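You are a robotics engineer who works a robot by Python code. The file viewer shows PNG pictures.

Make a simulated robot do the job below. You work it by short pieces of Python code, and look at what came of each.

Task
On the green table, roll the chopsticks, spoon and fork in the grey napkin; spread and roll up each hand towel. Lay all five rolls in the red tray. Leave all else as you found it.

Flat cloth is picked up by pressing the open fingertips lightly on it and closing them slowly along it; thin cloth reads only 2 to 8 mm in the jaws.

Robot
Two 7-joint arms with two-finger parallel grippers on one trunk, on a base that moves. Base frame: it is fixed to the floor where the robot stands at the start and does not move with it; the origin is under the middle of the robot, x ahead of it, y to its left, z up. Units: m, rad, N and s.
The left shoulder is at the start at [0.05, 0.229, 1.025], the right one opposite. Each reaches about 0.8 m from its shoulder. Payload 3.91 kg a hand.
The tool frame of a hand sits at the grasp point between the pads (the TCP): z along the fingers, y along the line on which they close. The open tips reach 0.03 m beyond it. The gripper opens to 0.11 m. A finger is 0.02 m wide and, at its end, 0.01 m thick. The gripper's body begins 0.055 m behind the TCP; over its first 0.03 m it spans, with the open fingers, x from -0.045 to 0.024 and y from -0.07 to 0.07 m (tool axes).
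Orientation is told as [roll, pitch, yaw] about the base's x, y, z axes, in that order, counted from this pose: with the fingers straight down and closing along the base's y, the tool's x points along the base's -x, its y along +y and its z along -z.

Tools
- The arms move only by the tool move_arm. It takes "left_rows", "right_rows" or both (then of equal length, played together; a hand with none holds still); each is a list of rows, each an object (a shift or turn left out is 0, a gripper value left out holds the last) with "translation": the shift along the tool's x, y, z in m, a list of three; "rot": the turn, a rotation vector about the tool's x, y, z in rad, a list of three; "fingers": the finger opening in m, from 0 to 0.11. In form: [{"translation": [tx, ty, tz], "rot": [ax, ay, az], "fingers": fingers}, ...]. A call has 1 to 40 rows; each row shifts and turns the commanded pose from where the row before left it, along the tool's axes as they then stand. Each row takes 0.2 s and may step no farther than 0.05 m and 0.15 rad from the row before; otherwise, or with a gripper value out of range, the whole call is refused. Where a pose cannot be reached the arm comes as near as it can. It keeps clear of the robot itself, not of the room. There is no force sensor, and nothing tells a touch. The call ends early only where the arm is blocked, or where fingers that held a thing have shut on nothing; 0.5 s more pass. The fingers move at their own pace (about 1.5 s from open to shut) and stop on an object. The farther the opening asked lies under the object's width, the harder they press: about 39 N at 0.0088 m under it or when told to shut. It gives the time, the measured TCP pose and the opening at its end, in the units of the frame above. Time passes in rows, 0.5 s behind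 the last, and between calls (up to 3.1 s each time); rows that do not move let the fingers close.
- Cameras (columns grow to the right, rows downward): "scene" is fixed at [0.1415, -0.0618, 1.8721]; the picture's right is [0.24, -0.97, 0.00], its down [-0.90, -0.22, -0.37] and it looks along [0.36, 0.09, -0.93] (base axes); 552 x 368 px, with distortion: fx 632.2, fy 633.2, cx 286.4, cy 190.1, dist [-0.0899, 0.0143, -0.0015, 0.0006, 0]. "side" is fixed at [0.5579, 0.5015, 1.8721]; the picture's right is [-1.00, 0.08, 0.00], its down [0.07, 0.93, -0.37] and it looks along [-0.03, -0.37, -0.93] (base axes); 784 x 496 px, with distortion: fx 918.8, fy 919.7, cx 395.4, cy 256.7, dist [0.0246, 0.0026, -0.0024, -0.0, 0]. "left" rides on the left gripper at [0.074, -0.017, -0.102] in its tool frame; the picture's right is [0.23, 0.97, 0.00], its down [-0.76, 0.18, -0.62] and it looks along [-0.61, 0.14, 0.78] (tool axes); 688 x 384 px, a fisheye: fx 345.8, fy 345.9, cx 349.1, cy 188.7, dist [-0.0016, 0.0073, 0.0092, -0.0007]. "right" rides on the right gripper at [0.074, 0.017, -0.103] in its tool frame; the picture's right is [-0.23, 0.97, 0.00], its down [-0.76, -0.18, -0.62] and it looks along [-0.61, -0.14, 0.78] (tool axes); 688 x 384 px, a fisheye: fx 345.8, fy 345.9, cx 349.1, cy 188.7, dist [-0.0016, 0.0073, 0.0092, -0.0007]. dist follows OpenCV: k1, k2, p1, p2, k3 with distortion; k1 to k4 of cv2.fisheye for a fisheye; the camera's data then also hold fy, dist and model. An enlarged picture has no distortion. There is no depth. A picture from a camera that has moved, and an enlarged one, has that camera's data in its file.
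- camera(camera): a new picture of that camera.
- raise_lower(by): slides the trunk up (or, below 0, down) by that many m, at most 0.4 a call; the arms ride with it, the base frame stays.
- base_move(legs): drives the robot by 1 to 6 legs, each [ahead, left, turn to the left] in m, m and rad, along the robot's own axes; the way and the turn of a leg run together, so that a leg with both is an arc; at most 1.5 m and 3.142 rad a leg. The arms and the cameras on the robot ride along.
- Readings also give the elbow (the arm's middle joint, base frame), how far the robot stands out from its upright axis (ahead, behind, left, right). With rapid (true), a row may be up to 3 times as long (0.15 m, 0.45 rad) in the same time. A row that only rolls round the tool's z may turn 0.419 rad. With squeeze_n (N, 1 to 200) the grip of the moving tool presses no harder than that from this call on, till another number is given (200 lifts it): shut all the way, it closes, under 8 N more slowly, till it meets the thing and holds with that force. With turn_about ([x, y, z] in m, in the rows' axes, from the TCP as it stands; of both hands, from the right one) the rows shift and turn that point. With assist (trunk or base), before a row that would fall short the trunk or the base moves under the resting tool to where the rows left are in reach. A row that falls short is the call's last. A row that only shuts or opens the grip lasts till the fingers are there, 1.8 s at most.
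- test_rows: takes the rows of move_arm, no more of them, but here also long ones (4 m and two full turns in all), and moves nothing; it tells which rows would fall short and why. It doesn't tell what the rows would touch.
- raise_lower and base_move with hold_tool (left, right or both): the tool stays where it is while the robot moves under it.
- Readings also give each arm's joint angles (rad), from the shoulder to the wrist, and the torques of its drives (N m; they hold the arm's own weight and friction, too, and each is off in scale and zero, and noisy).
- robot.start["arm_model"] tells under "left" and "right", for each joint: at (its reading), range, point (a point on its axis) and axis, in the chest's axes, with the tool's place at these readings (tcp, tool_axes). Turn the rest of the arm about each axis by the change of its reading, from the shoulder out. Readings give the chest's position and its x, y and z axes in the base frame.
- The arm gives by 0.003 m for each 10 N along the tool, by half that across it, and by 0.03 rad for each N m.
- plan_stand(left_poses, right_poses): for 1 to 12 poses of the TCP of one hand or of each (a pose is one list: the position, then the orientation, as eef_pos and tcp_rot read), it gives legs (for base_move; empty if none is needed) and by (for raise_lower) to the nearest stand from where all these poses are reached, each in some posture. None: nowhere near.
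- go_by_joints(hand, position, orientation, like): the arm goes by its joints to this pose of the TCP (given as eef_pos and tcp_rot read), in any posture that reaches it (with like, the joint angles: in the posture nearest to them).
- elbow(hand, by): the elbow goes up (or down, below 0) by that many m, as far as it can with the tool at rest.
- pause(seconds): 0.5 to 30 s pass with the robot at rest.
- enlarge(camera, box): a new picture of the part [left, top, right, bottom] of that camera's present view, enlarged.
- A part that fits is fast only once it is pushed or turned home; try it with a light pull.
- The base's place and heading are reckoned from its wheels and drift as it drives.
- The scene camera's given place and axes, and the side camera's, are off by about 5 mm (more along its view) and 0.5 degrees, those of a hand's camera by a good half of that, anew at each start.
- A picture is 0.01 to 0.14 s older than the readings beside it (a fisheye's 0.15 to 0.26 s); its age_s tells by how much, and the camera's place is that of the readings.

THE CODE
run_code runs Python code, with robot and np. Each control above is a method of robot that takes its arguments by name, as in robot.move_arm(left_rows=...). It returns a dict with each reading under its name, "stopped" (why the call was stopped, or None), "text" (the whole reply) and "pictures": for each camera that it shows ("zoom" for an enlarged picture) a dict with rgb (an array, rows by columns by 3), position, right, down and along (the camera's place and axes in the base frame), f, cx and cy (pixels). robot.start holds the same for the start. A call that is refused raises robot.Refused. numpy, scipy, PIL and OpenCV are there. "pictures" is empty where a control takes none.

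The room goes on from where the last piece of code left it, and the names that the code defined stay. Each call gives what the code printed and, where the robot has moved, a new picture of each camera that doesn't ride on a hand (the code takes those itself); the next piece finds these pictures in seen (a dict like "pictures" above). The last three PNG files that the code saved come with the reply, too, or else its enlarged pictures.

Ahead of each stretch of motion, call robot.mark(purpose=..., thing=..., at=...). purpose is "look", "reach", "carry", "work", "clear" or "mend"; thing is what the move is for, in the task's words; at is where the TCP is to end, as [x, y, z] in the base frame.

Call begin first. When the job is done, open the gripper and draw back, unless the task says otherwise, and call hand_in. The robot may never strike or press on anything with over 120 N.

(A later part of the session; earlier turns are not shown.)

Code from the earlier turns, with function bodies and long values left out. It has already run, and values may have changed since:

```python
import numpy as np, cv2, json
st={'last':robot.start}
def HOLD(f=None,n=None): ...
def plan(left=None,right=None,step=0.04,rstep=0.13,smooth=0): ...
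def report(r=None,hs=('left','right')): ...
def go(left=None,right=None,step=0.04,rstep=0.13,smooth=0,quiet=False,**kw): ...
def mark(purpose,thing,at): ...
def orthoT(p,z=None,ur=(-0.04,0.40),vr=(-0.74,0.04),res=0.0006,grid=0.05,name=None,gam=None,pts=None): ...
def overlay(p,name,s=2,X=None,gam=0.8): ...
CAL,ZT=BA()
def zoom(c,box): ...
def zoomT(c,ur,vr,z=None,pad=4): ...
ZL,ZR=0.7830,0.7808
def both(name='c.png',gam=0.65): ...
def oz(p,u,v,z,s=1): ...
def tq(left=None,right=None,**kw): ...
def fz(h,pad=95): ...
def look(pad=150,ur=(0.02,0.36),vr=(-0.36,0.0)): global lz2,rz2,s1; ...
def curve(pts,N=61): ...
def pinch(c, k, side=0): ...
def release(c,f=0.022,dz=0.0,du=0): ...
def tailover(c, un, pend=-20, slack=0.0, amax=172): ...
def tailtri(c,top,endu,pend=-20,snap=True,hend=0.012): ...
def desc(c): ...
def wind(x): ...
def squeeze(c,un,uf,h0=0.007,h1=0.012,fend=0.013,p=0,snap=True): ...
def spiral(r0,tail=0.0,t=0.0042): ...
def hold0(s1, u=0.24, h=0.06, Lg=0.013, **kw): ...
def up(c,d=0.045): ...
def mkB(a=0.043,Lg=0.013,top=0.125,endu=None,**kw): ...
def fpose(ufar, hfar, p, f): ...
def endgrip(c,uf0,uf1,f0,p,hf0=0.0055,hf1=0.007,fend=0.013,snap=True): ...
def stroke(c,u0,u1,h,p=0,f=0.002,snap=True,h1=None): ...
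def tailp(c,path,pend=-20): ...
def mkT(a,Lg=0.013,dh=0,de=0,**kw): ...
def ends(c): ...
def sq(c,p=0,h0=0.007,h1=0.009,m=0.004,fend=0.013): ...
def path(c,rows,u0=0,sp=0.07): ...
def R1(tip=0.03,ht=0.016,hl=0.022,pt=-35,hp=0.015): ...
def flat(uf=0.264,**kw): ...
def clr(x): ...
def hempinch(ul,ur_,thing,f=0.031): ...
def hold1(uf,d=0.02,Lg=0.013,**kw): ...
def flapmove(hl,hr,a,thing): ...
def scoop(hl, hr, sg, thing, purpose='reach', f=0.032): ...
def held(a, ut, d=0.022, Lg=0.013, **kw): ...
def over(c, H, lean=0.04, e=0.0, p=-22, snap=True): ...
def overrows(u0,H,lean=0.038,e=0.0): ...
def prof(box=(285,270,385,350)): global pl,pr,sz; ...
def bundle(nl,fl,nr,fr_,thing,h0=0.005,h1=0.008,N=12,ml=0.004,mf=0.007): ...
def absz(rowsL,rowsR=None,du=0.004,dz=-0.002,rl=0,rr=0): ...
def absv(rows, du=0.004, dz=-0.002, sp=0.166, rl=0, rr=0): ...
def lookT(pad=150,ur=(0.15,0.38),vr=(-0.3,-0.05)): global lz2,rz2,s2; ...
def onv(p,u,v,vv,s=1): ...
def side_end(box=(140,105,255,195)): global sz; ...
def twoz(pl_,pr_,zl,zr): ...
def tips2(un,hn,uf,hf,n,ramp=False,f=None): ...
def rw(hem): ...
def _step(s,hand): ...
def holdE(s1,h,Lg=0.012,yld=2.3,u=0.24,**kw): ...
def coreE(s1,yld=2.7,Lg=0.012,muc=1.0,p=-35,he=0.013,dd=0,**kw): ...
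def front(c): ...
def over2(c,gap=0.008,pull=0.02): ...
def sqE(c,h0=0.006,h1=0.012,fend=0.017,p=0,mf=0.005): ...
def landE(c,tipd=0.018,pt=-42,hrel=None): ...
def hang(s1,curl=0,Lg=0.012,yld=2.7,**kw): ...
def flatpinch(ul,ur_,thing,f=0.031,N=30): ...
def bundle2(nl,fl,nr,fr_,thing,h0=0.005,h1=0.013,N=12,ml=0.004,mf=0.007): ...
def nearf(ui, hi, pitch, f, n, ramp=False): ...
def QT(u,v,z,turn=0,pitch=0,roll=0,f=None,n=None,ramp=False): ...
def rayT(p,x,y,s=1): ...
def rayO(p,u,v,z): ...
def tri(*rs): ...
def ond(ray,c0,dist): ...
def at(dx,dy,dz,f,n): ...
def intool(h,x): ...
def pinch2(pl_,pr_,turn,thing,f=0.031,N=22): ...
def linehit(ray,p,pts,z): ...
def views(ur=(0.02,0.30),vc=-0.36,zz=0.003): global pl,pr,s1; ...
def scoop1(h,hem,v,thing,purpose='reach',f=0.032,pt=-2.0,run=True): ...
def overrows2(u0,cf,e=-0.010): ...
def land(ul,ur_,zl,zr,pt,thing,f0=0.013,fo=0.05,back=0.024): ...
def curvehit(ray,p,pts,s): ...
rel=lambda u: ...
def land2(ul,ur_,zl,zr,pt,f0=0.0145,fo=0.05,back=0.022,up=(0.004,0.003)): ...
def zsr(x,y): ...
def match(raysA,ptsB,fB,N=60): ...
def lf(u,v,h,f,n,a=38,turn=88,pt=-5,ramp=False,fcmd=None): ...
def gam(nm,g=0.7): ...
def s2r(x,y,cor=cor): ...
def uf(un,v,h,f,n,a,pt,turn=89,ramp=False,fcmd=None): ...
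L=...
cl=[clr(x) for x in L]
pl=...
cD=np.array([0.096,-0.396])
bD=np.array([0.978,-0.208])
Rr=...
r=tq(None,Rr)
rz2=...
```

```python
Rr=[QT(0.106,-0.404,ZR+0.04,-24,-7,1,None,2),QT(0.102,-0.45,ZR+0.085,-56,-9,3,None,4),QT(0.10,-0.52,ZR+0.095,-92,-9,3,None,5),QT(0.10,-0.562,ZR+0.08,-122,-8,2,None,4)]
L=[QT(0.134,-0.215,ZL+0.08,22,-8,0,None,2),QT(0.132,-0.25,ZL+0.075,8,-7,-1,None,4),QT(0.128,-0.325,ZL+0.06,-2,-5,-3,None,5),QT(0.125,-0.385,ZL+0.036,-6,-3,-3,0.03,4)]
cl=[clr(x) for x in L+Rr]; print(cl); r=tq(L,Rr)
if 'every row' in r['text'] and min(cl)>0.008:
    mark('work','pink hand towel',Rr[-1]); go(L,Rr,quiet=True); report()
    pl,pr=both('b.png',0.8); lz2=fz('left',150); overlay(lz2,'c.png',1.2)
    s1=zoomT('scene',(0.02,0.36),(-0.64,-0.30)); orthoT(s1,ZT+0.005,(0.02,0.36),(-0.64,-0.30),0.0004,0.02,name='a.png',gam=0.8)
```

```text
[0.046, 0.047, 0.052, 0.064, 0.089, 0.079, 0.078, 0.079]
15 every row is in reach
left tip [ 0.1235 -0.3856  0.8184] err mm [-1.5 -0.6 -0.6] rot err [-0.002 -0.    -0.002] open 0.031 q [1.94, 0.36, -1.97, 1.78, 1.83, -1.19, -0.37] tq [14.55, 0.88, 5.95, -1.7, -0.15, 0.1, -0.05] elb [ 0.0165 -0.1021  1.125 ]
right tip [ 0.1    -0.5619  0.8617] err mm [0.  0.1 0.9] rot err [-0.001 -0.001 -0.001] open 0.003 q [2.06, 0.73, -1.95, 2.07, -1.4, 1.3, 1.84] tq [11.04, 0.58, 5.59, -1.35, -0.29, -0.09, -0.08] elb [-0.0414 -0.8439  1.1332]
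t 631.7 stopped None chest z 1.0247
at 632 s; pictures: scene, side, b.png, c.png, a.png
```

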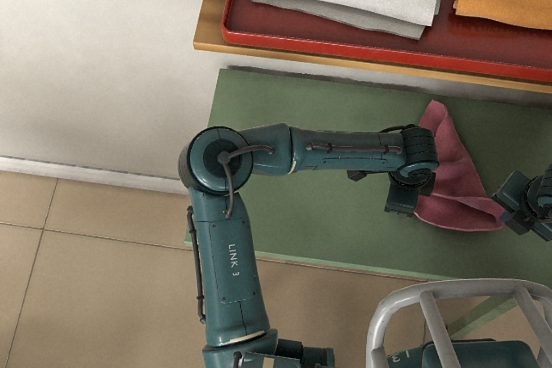

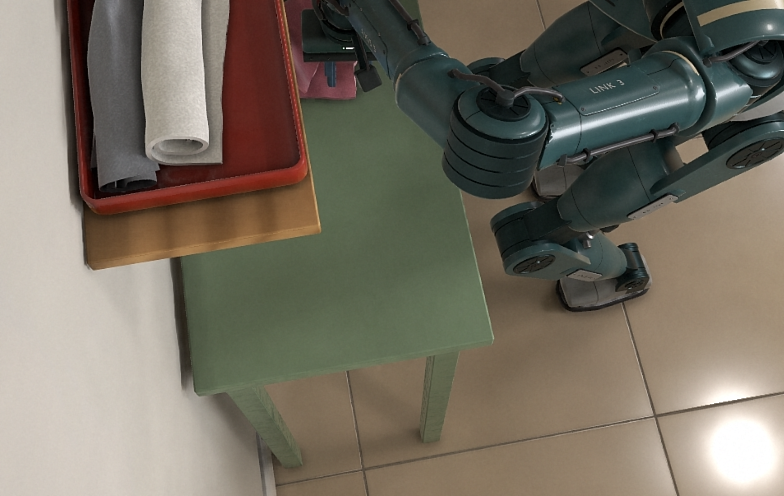

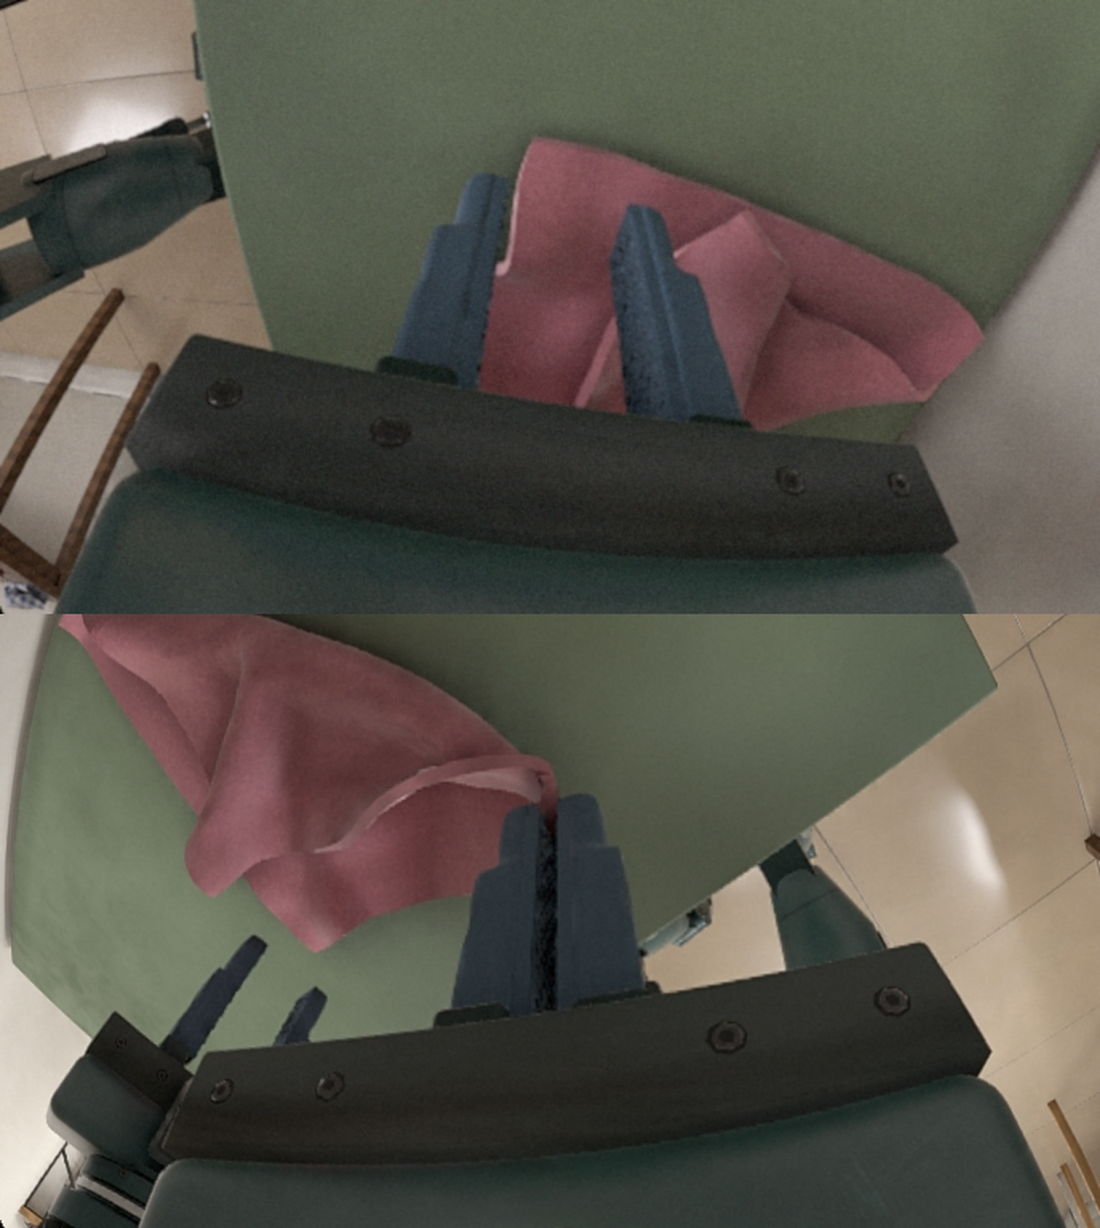

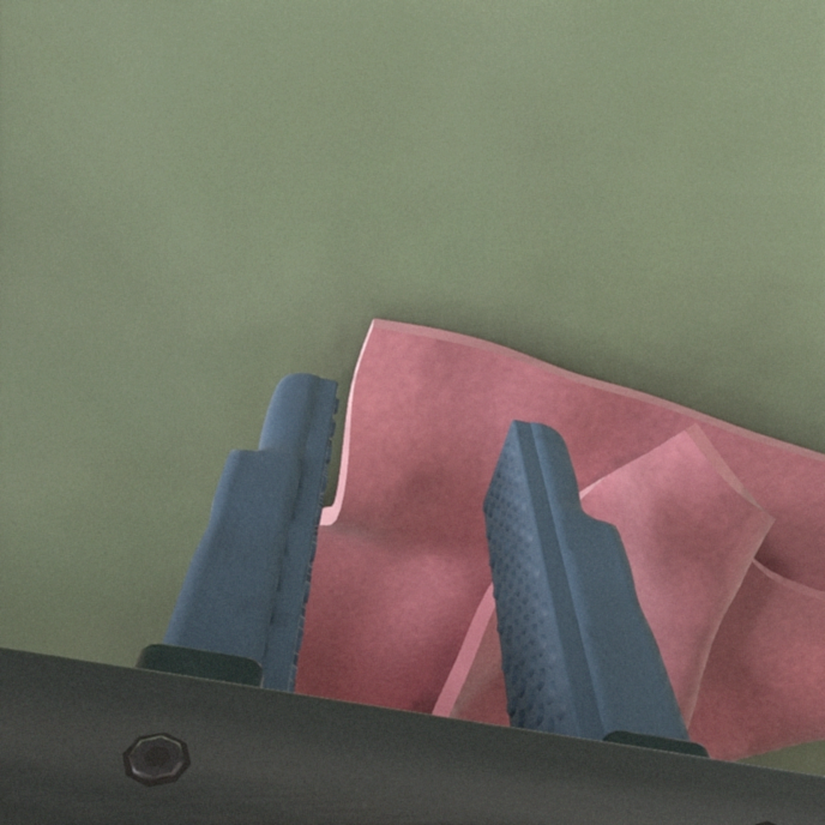

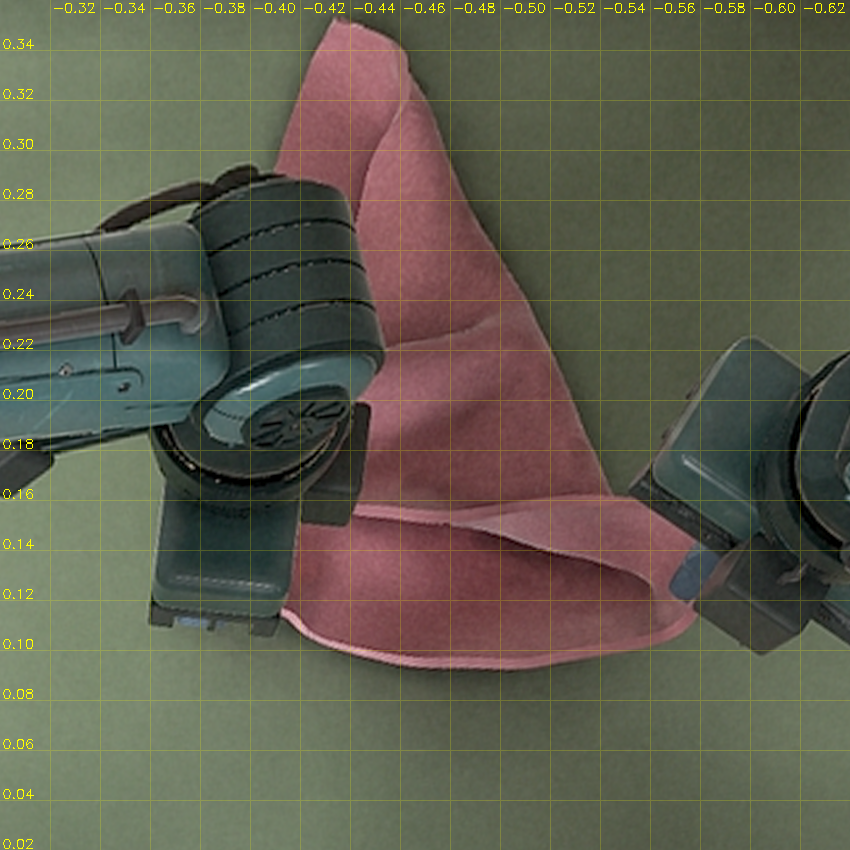

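```python
print('A',oz(lz2,374,320,ZL+0.003,1.2),'hem',[oz(lz2,x,y,ZL+0.003,1.2) for x,y in [(355,375),(345,440),(335,505),(322,522)]],'side',oz(lz2,480,338,ZL+0.004,1.2))
print('C layer',[oz(lz2,x,y,ZL+0.01,1.2) for x,y in [(695,426),(582,493),(492,587),(435,714)]])
```

```text
A [ 0.1158 -0.3767  0.786 ] hem [array([ 0.1128, -0.3899,  0.786 ]), array([ 0.1118, -0.4069,  0.786 ]), array([ 0.1106, -0.4263,  0.786 ]), array([ 0.1076, -0.432 ,  0.786 ])] side [ 0.1386 -0.3781  0.787 ]
C layer [array([ 0.1899, -0.3915,  0.793 ]), array([ 0.1691, -0.4122,  0.793 ]), array([ 0.1533, -0.4447,  0.793 ]), array([ 0.1459, -0.4999,  0.793 ])]
at 632 s; pictures: none, as the robot has not moved
```

```python
cA=np.array([0.126,-0.390]); bA=np.array([0.995,-0.105])
L=[QT(*cA,ZL+0.011,-6,-2,-1,0.032,2),QT(*cA,ZL+0.0012,-6,-2,0,0.032,2),QT(*(cA+0.005*bA),ZL+0.001,-6,-2,0,0.014,3,True)]
r=tq(L,None)
if 'every row' in r['text']:
    mark('reach','pink hand towel',L[-1]); go(L,None,quiet=True,squeeze_n=200)
    go([QT(*(cA+0.008*bA),ZL+0.0014,-6,-1,0,0.0,1),HOLD(0.0,1),HOLD(0.0,1)],None,squeeze_n=25)
    lz2=fz('left',130); overlay(lz2,'c.png',1.2)
```

```text
7 every row is in reach
left tip [ 0.1337 -0.391   0.7856] err mm [-0.4 -0.1  1.2] rot err [-0.001 -0.006 -0.001] open 0.0036 q [1.88, 0.27, -2.01, 1.67, 1.83, -1.2, -0.39] tq [12.61, 0.27, 4.88, -0.98, 0.06, 0.05, -0.11] elb [ 0.0292 -0.1273  1.1078]
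t 634.2 stopped None chest z 1.024
at 634 s; pictures: scene, side, c.png
```

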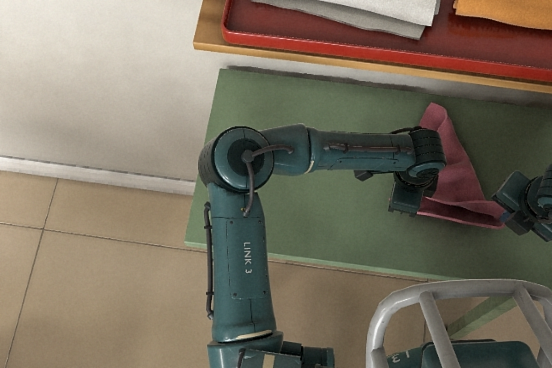

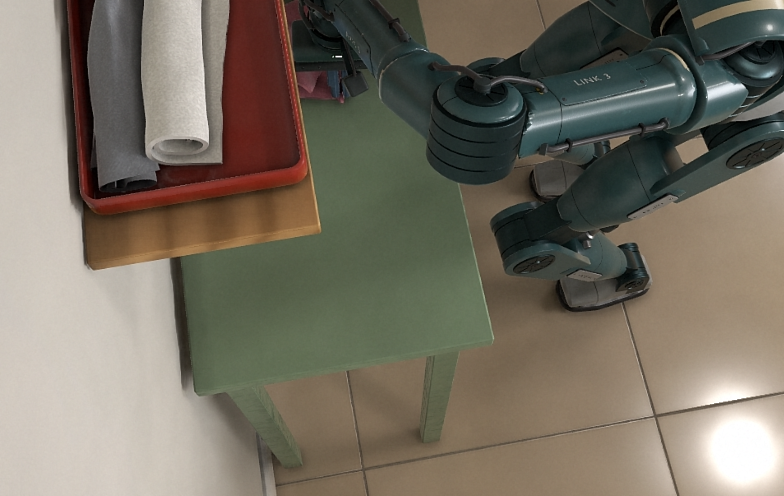

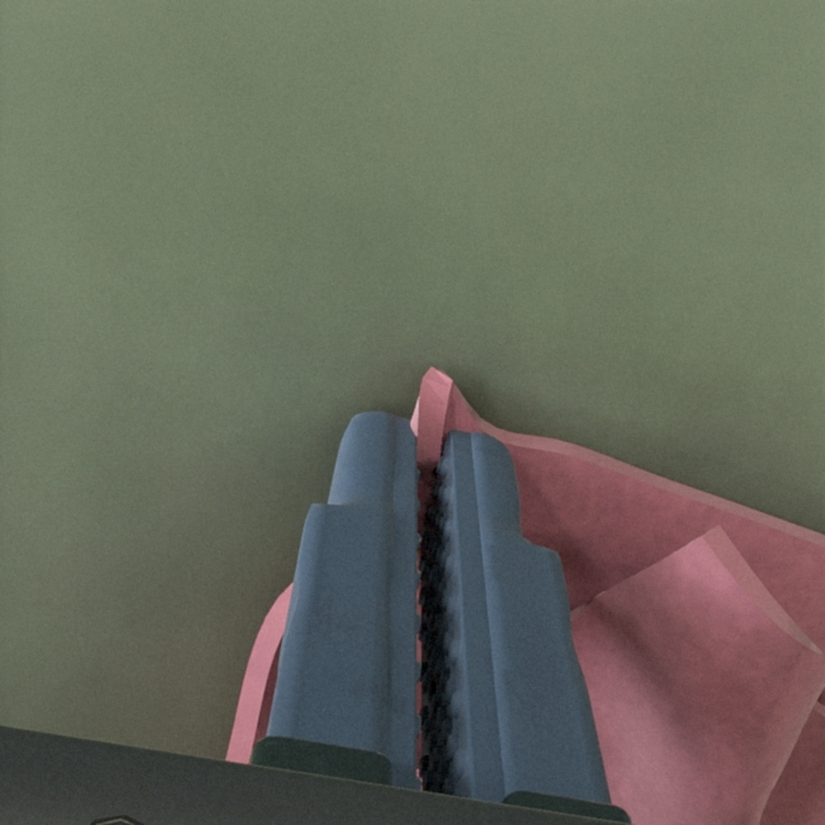

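```python
L=[QT(0.122,-0.385,0.835,-5,-4,-1,None,2),QT(0.098,-0.365,0.91,-3,-10,-3,None,2),QT(0.07,-0.325,0.995,-1,-13,-3,None,3),QT(0.05,-0.272,1.062,0,-13,-2,None,4)]
Rr=[QT(0.098,-0.562,0.872,-127,-8,2,None,2),QT(0.09,-0.551,0.92,-133,-10,2,None,2),QT(0.072,-0.517,0.997,-140,-13,2,None,3),QT(0.054,-0.468,1.061,-145,-13,2,None,4)]
cl=[clr(x) for x in L+Rr]; print(cl); r=tq(L,Rr)
if 'every row' in r['text'] and min(cl)>0.008:
    mark('work','pink hand towel',Rr[-1]); go(L,Rr,quiet=True); report()
    pl,pr=both('a.png',0.8); sz=zoom('side',(300,0,480,200)); overlay(sz,'b.png',1.2); s1=zoom('scene',(310,130,530,290)); overlay(s1,'c.png',1.5)
```

```text
[0.058, 0.081, 0.12, 0.141, 0.077, 0.089, 0.119, 0.137]
11 every row is in reach
left tip [ 0.0488 -0.2719  1.0614] err mm [-1.3  0.1 -0.6] rot err [-0.003 -0.003 -0.001] open 0.0036 q [2.47, 0.77, -1.72, 1.98, 2.14, -1.64, -0.37] tq [8.55, -2.94, 4.6, -3.85, -0.3, 0.09, 0.04] elb [-0.1127  0.0076  1.2071]
right tip [ 0.0542 -0.4678  1.0621] err mm [0.3 0.2 1.1] rot err [-0.001  0.002 -0.   ] open 0.003 q [2.43, 0.44, -1.68, 1.82, -0.97, 1.56, 2.32] tq [9.94, 0.44, 3.64, -3.27, -0.42, -0.14, -0.21] elb [-0.0689 -0.7638  1.241 ]
t 637.5 stopped None chest z 1.0239
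at 639 s; pictures: scene, side, a.png, b.png, c.png
```

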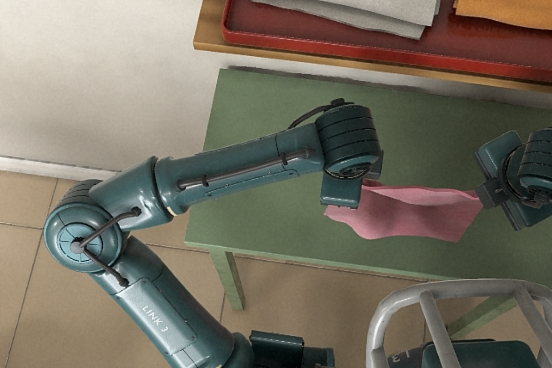

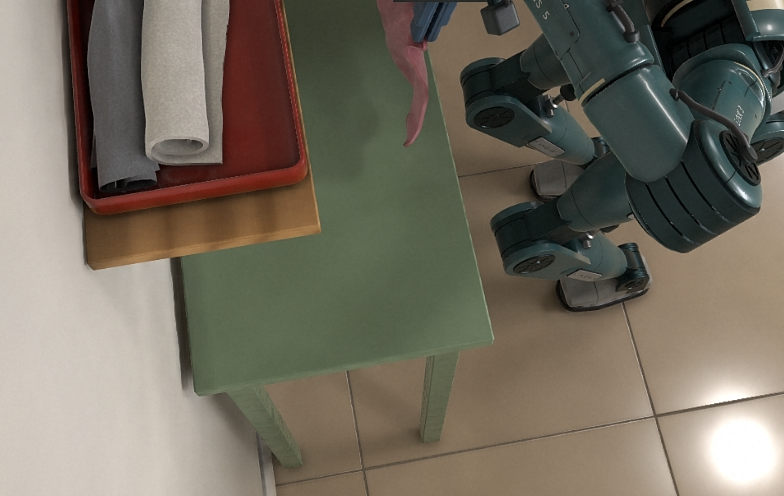

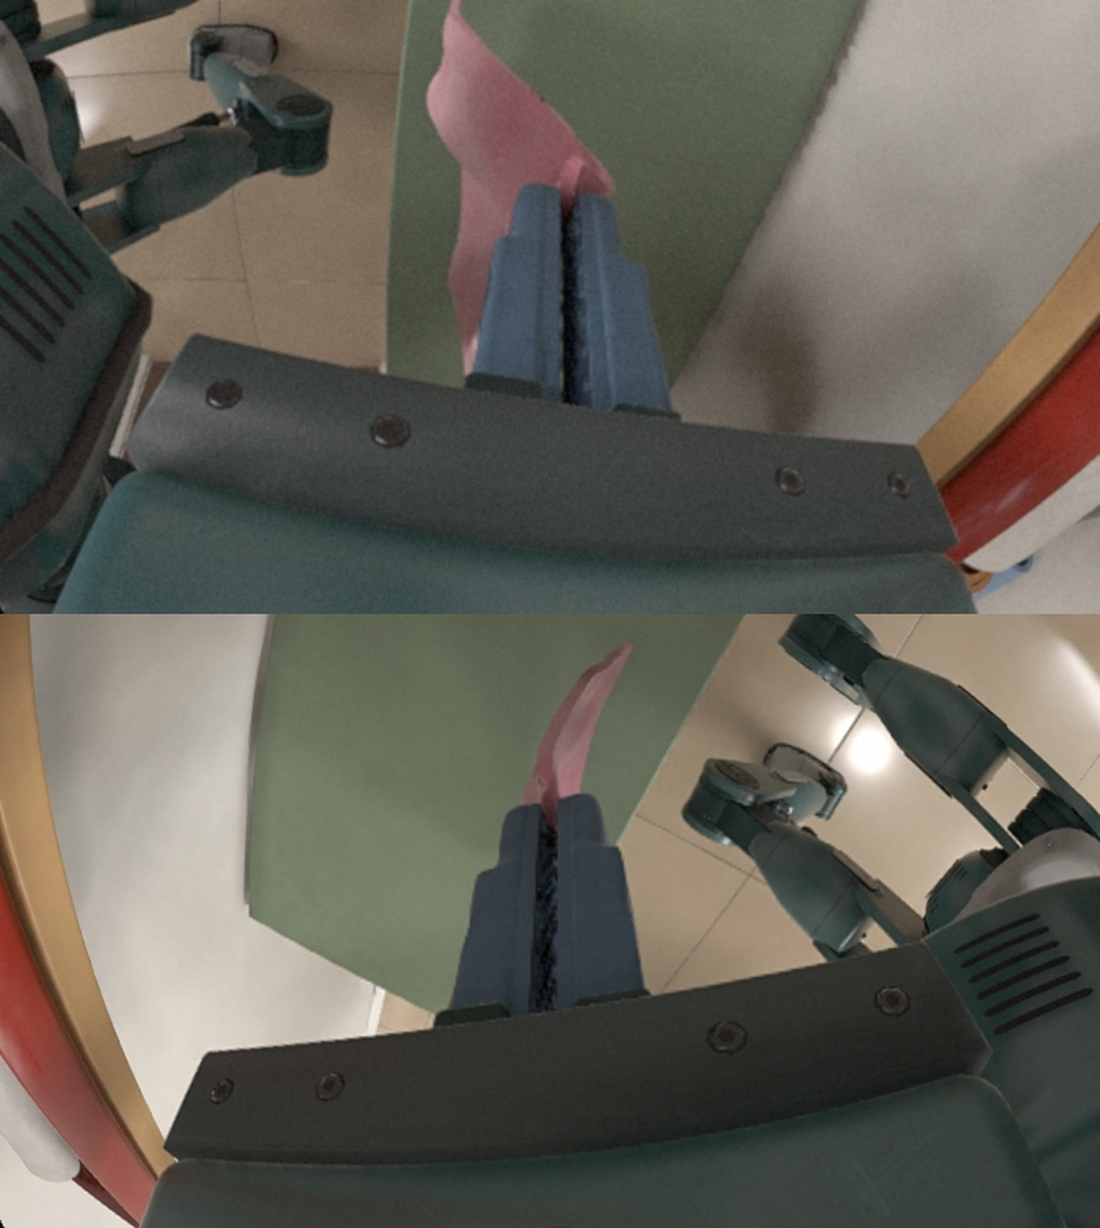

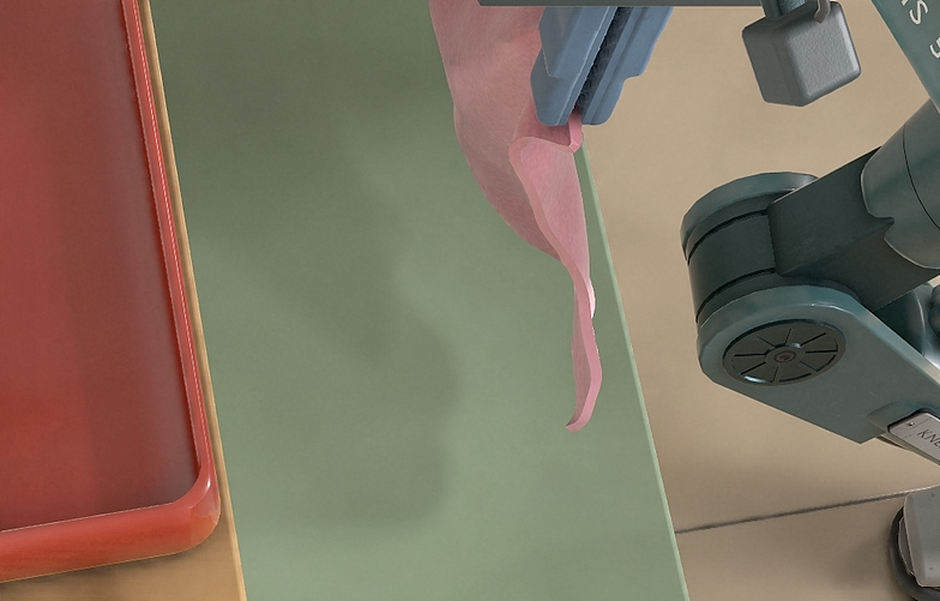

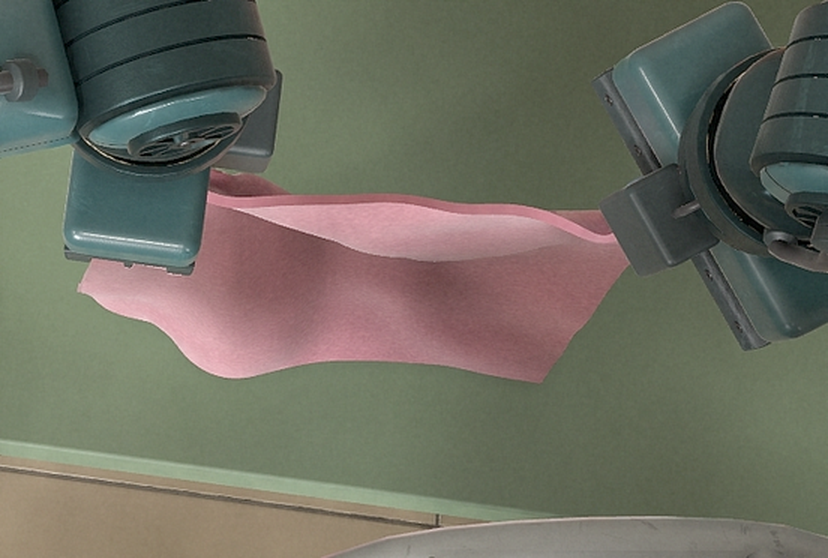

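```python
vl,vr=-0.265,-0.474
pth=[(0.038,0.252,-12,2),(0.056,0.228,-13,2),(0.103,0.188,-20,3),(0.172,0.118,-25,4),(0.230,0.058,-22,3),(0.270,0.014,-12,3)]
L=[QT(u,vl,ZL+h,0,pt,0,None,n) for u,h,pt,n in pth]
Rr=[QT(u+0.005,vr,ZR+h+0.001,-150,pt,0,None,n) for u,h,pt,n in pth]
cl=[clr(x) for x in L+Rr]; print(cl); r=tq(L,Rr)
if 'every row' in r['text'] and min(cl)>0.01:
    mark('work','pink hand towel',Rr[-1]); go(L,Rr,quiet=True); report()
    pl,pr=both('b.png',0.8); s1=zoomT('scene',(0.0,0.36),(-0.55,-0.19)); orthoT(s1,ZT+0.003,(0.0,0.36),(-0.55,-0.19),0.0004,0.02,name='a.png',gam=0.8)
```

```text
[0.149, 0.135, 0.113, 0.064, 0.039, 0.063, 0.144, 0.13, 0.108, 0.059, 0.038, 0.064]
17 every row is in reach
left tip [ 0.269  -0.2672  0.7969] err mm [-1.2 -2.  -0.1] rot err [-0.004 -0.007 -0.001] open 0.0034 q [1.83, 0.48, -2.02, 1.41, 1.69, -1.15, -0.68] tq [15.62, 0.57, 5.14, -2.68, -0.44, -0.49, -0.06] elb [ 0.0128 -0.0653  1.0889]
right tip [ 0.2742 -0.4717  0.7969] err mm [-0.9  2.2  1.1] rot err [ 0.005 -0.005  0.006] open 0.003 q [1.81, 0.2, -2.02, 1.24, -1.39, 1.16, 2.04] tq [16.23, 3.19, 3.63, -1.99, -0.6, 0.5, -0.19] elb [ 0.0403 -0.6951  1.0902]
t 645.5 stopped None chest z 1.0251
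at 645 s; pictures: scene, side, b.png, a.png
```

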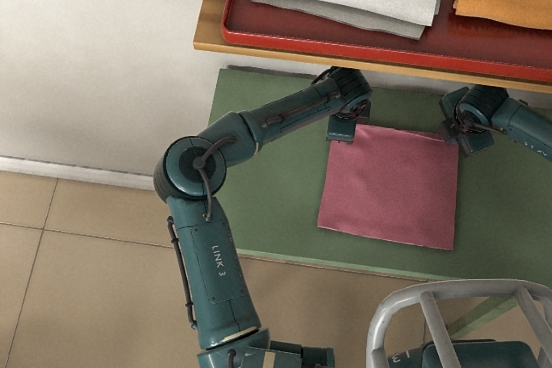

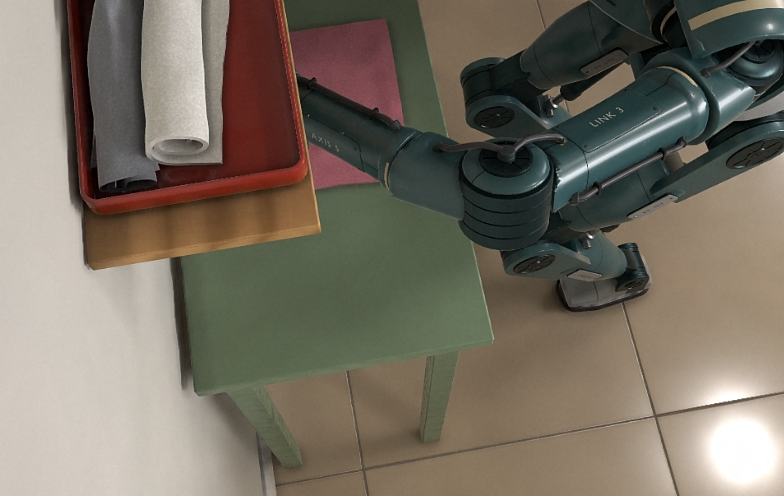

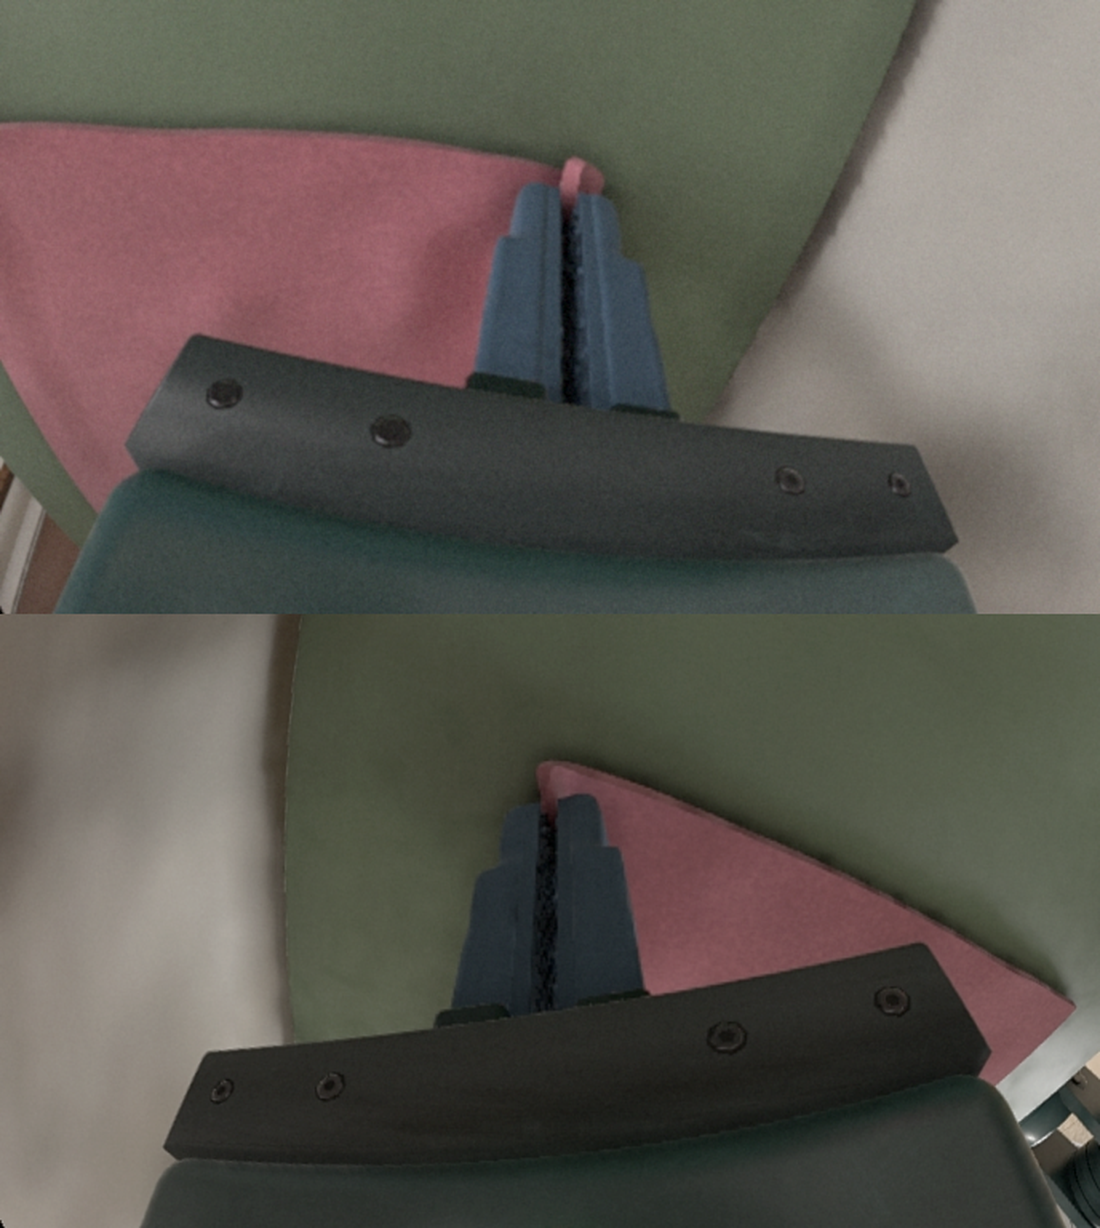

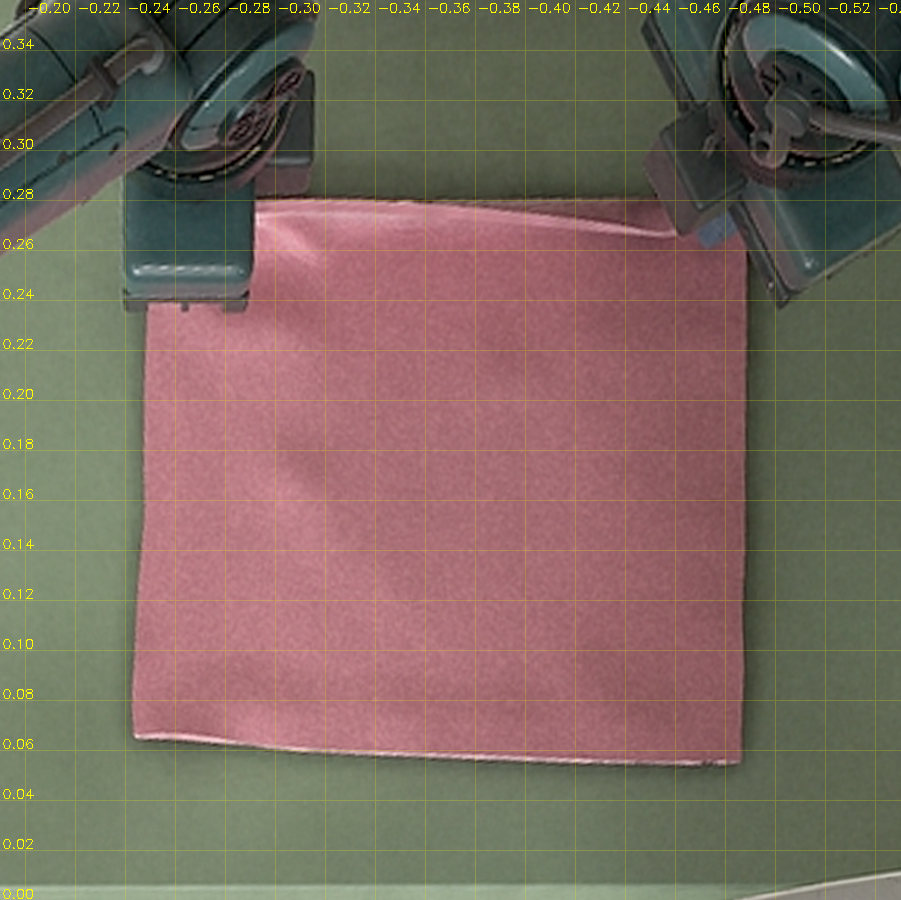

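```python
def rel(u,v,zz,ue,ve,t0):
    return [QT(u+0.004,v,zz+0.014,t0,-12,0,0.016,2),QT(u+0.024,v,zz+0.015,t0,-14,0,0.022,2),QT(u+0.022,v,zz+0.04,t0*0.95,-15,0,0.03,1),QT(0.21,(v+ve)/2,zz+0.058,t0*0.55-1,-10,0,0.031,9),QT(ue+0.012,ve,zz+0.05,-2.0,-2,0,0.031,11)]
L=rel(0.270,-0.267,ZL,0.103,-0.276,0); Rr=rel(0.275,-0.472,ZR,0.099,-0.452,-150)
cl=[clr(x) for x in L+Rr]; print(cl)
seq=plan(L,Rr,0.04,0.14,0); print({h:len(s) for h,s in seq.items()})
r=tq(L,Rr,rstep=0.14)
if 'every row' in r['text'] and min(cl)>0.008:
    mark('clear','pink hand towel',Rr[-1]); go(L,Rr,rstep=0.14,quiet=True,squeeze_n=200); report(); views(ur=(0.02,0.33),vc=-0.365)
```

```text
[0.063, 0.064, 0.04, 0.019, 0.058, 0.065, 0.066, 0.042, 0.021, 0.063]
{'left': 26, 'right': 26}
25 every row is in reach
left tip [ 0.1142 -0.2758  0.8326] err mm [-0.8  0.3 -0.4] rot err [-0.005 -0.    -0.   ] open 0.0304 q [2.0, 0.67, -2.0, 1.94, 1.81, -1.3, -0.44] tq [12.39, -1.73, 6.2, -1.73, -0.01, -0.13, -0.05] elb [-0.0285 -0.0155  1.1232]
right tip [ 0.1111 -0.4517  0.832 ] err mm [0.2 0.4 1.2] rot err [-0.003  0.002  0.003] open 0.03 q [1.88, 0.34, -1.84, 1.77, -1.35, 1.36, -0.16] tq [12.77, 0.76, 5.86, -1.35, -0.13, -0.11, -0.23] elb [ 0.0264 -0.7357  1.1089]
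t 651.0 stopped None chest z 1.0238
at 651 s; pictures: scene, side, b.png, a.png, c.png
```

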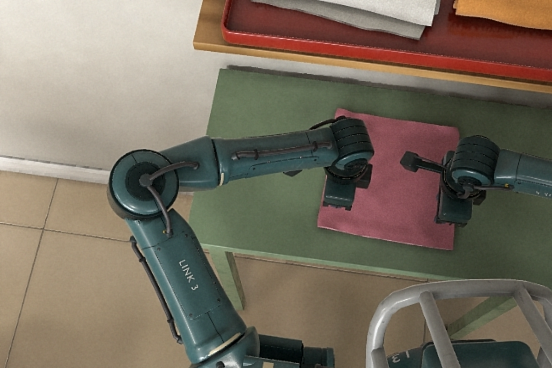

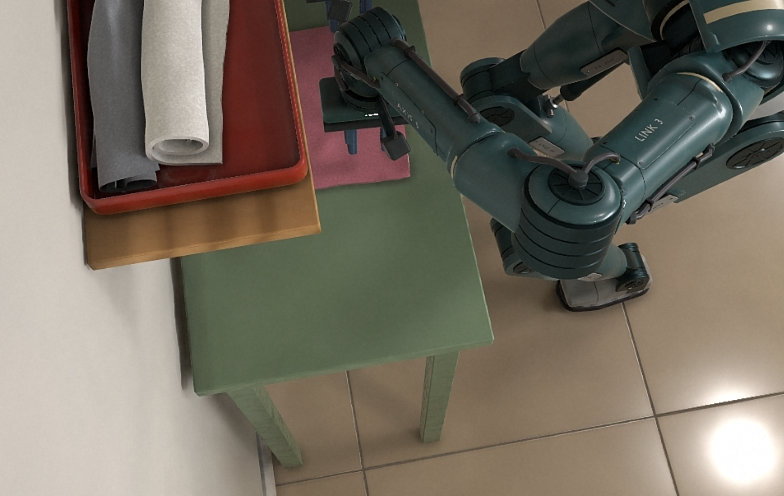

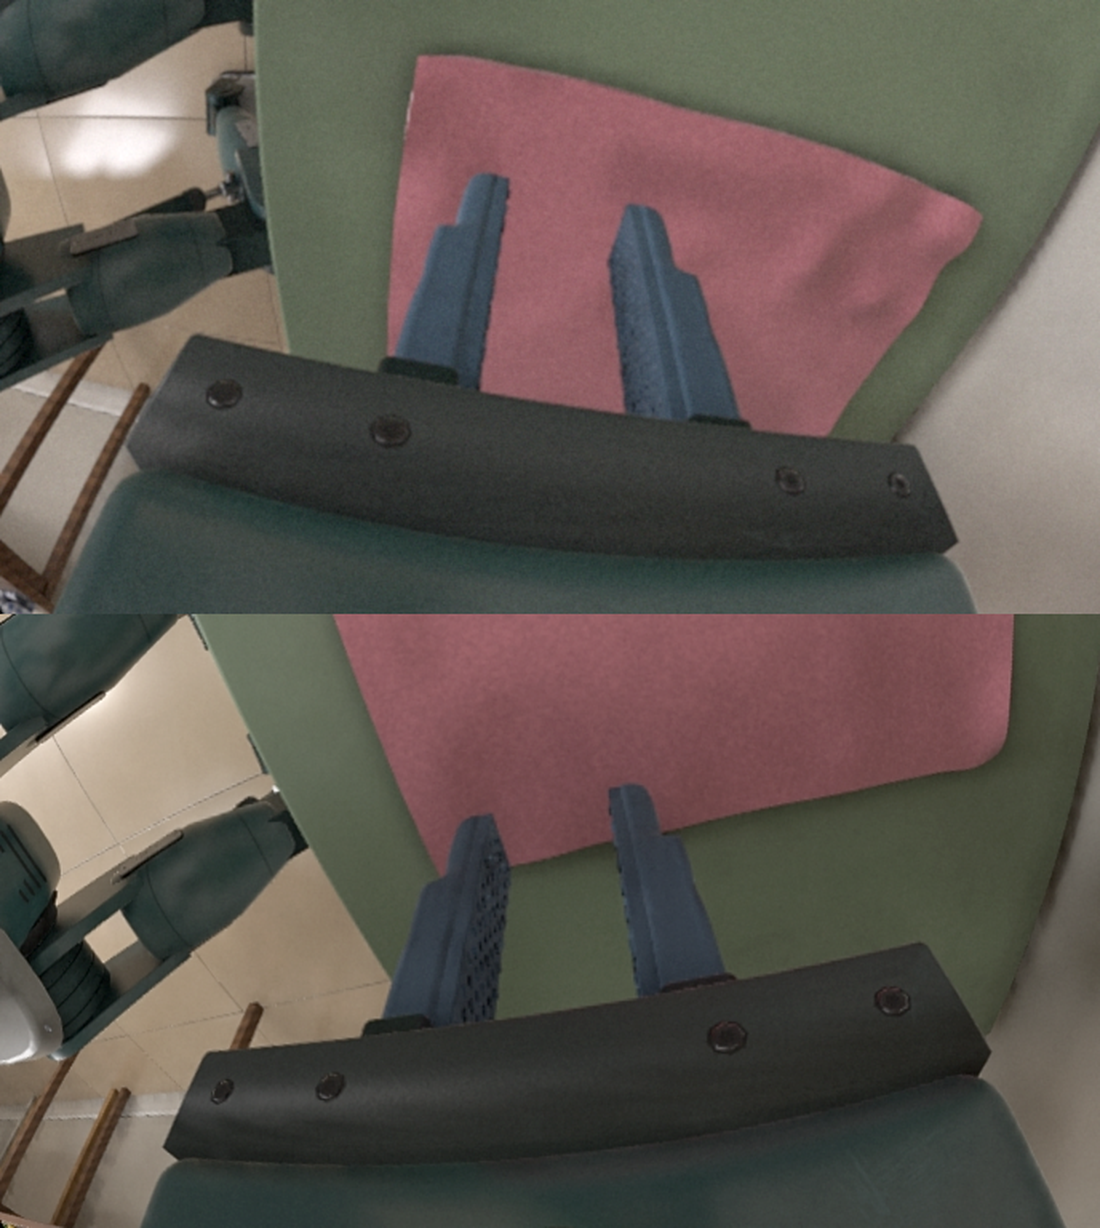

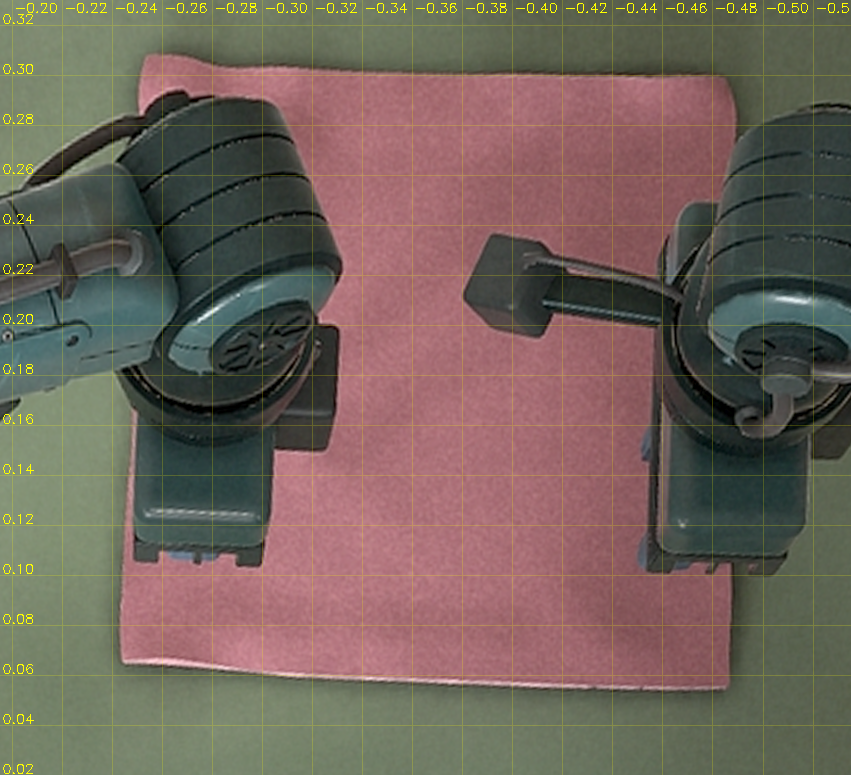

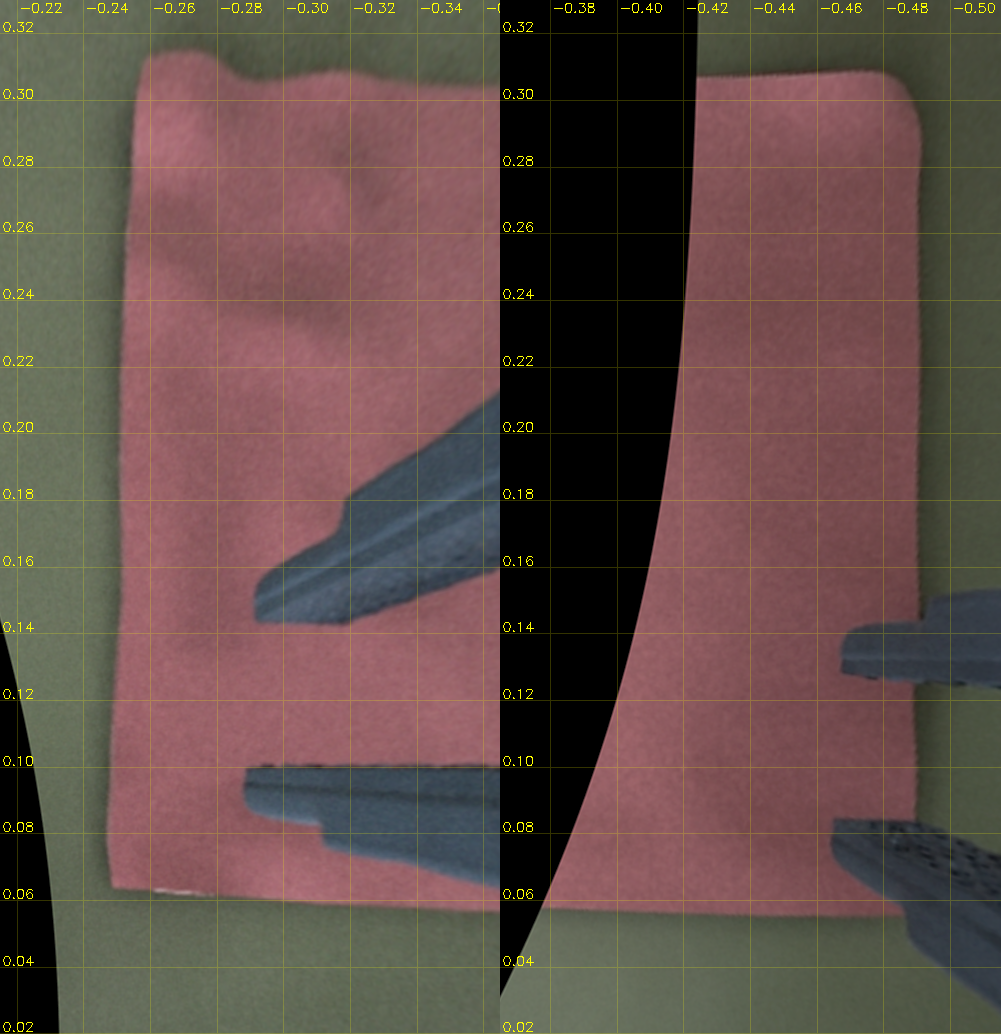

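```python
st['last']=robot.pause(seconds=0.5)
pinch2((0.1012,-0.279),(0.0958,-0.456),-1.5,'pink hand towel')
look(150,ur=(0.02,0.32),vr=(-0.535,-0.195))
```

```text
left tip [ 0.1004 -0.2794  0.7859] err mm [-0.9 -0.4  2.6] rot err [ 0.001 -0.005 -0.004] open 0.0304 q [1.92, 0.64, -2.06, 1.96, 1.74, -1.22, -0.39] tq [9.57, -0.87, 4.05, -1.07, -0.08, 0.34, -0.05] elb [-0.0172 -0.0215  1.105 ]
right tip [ 0.0964 -0.4555  0.7835] err mm [0.5 0.4 3. ] rot err [ 0.002 -0.003  0.001] open 0.03 q [1.79, 0.34, -1.89, 1.8, -1.42, 1.29, -0.14] tq [11.2, 0.39, 4.34, -0.15, 0.0, -0.11, -0.15] elb [ 0.032  -0.7384  1.0839]
t 652.6 stopped None chest z 1.0252
left tip [ 0.1006 -0.2798  0.7859] err mm [-0.6 -0.7  2.6] rot err [-0.003 -0.002 -0.003] open 0.0 q [1.92, 0.65, -2.06, 1.96, 1.74, -1.22, -0.39] tq [10.02, -1.26, 4.22, -0.68, -0.01, 0.19, -0.03] elb [-0.0171 -0.0215  1.104 ]
right tip [ 0.0966 -0.4552  0.7833] err mm [0.7 0.8 2.8] rot err [ 0.    -0.003 -0.001] open 0.0 q [1.79, 0.34, -1.89, 1.8, -1.42, 1.29, -0.13] tq [11.71, 0.59, 4.93, -0.33, 0.03, -0.11, -0.29] elb [ 0.032  -0.7374  1.083 ]
t 657.7 stopped None chest z 1.0249
at 658 s; pictures: scene, side, a.png, b.png, c.png
```

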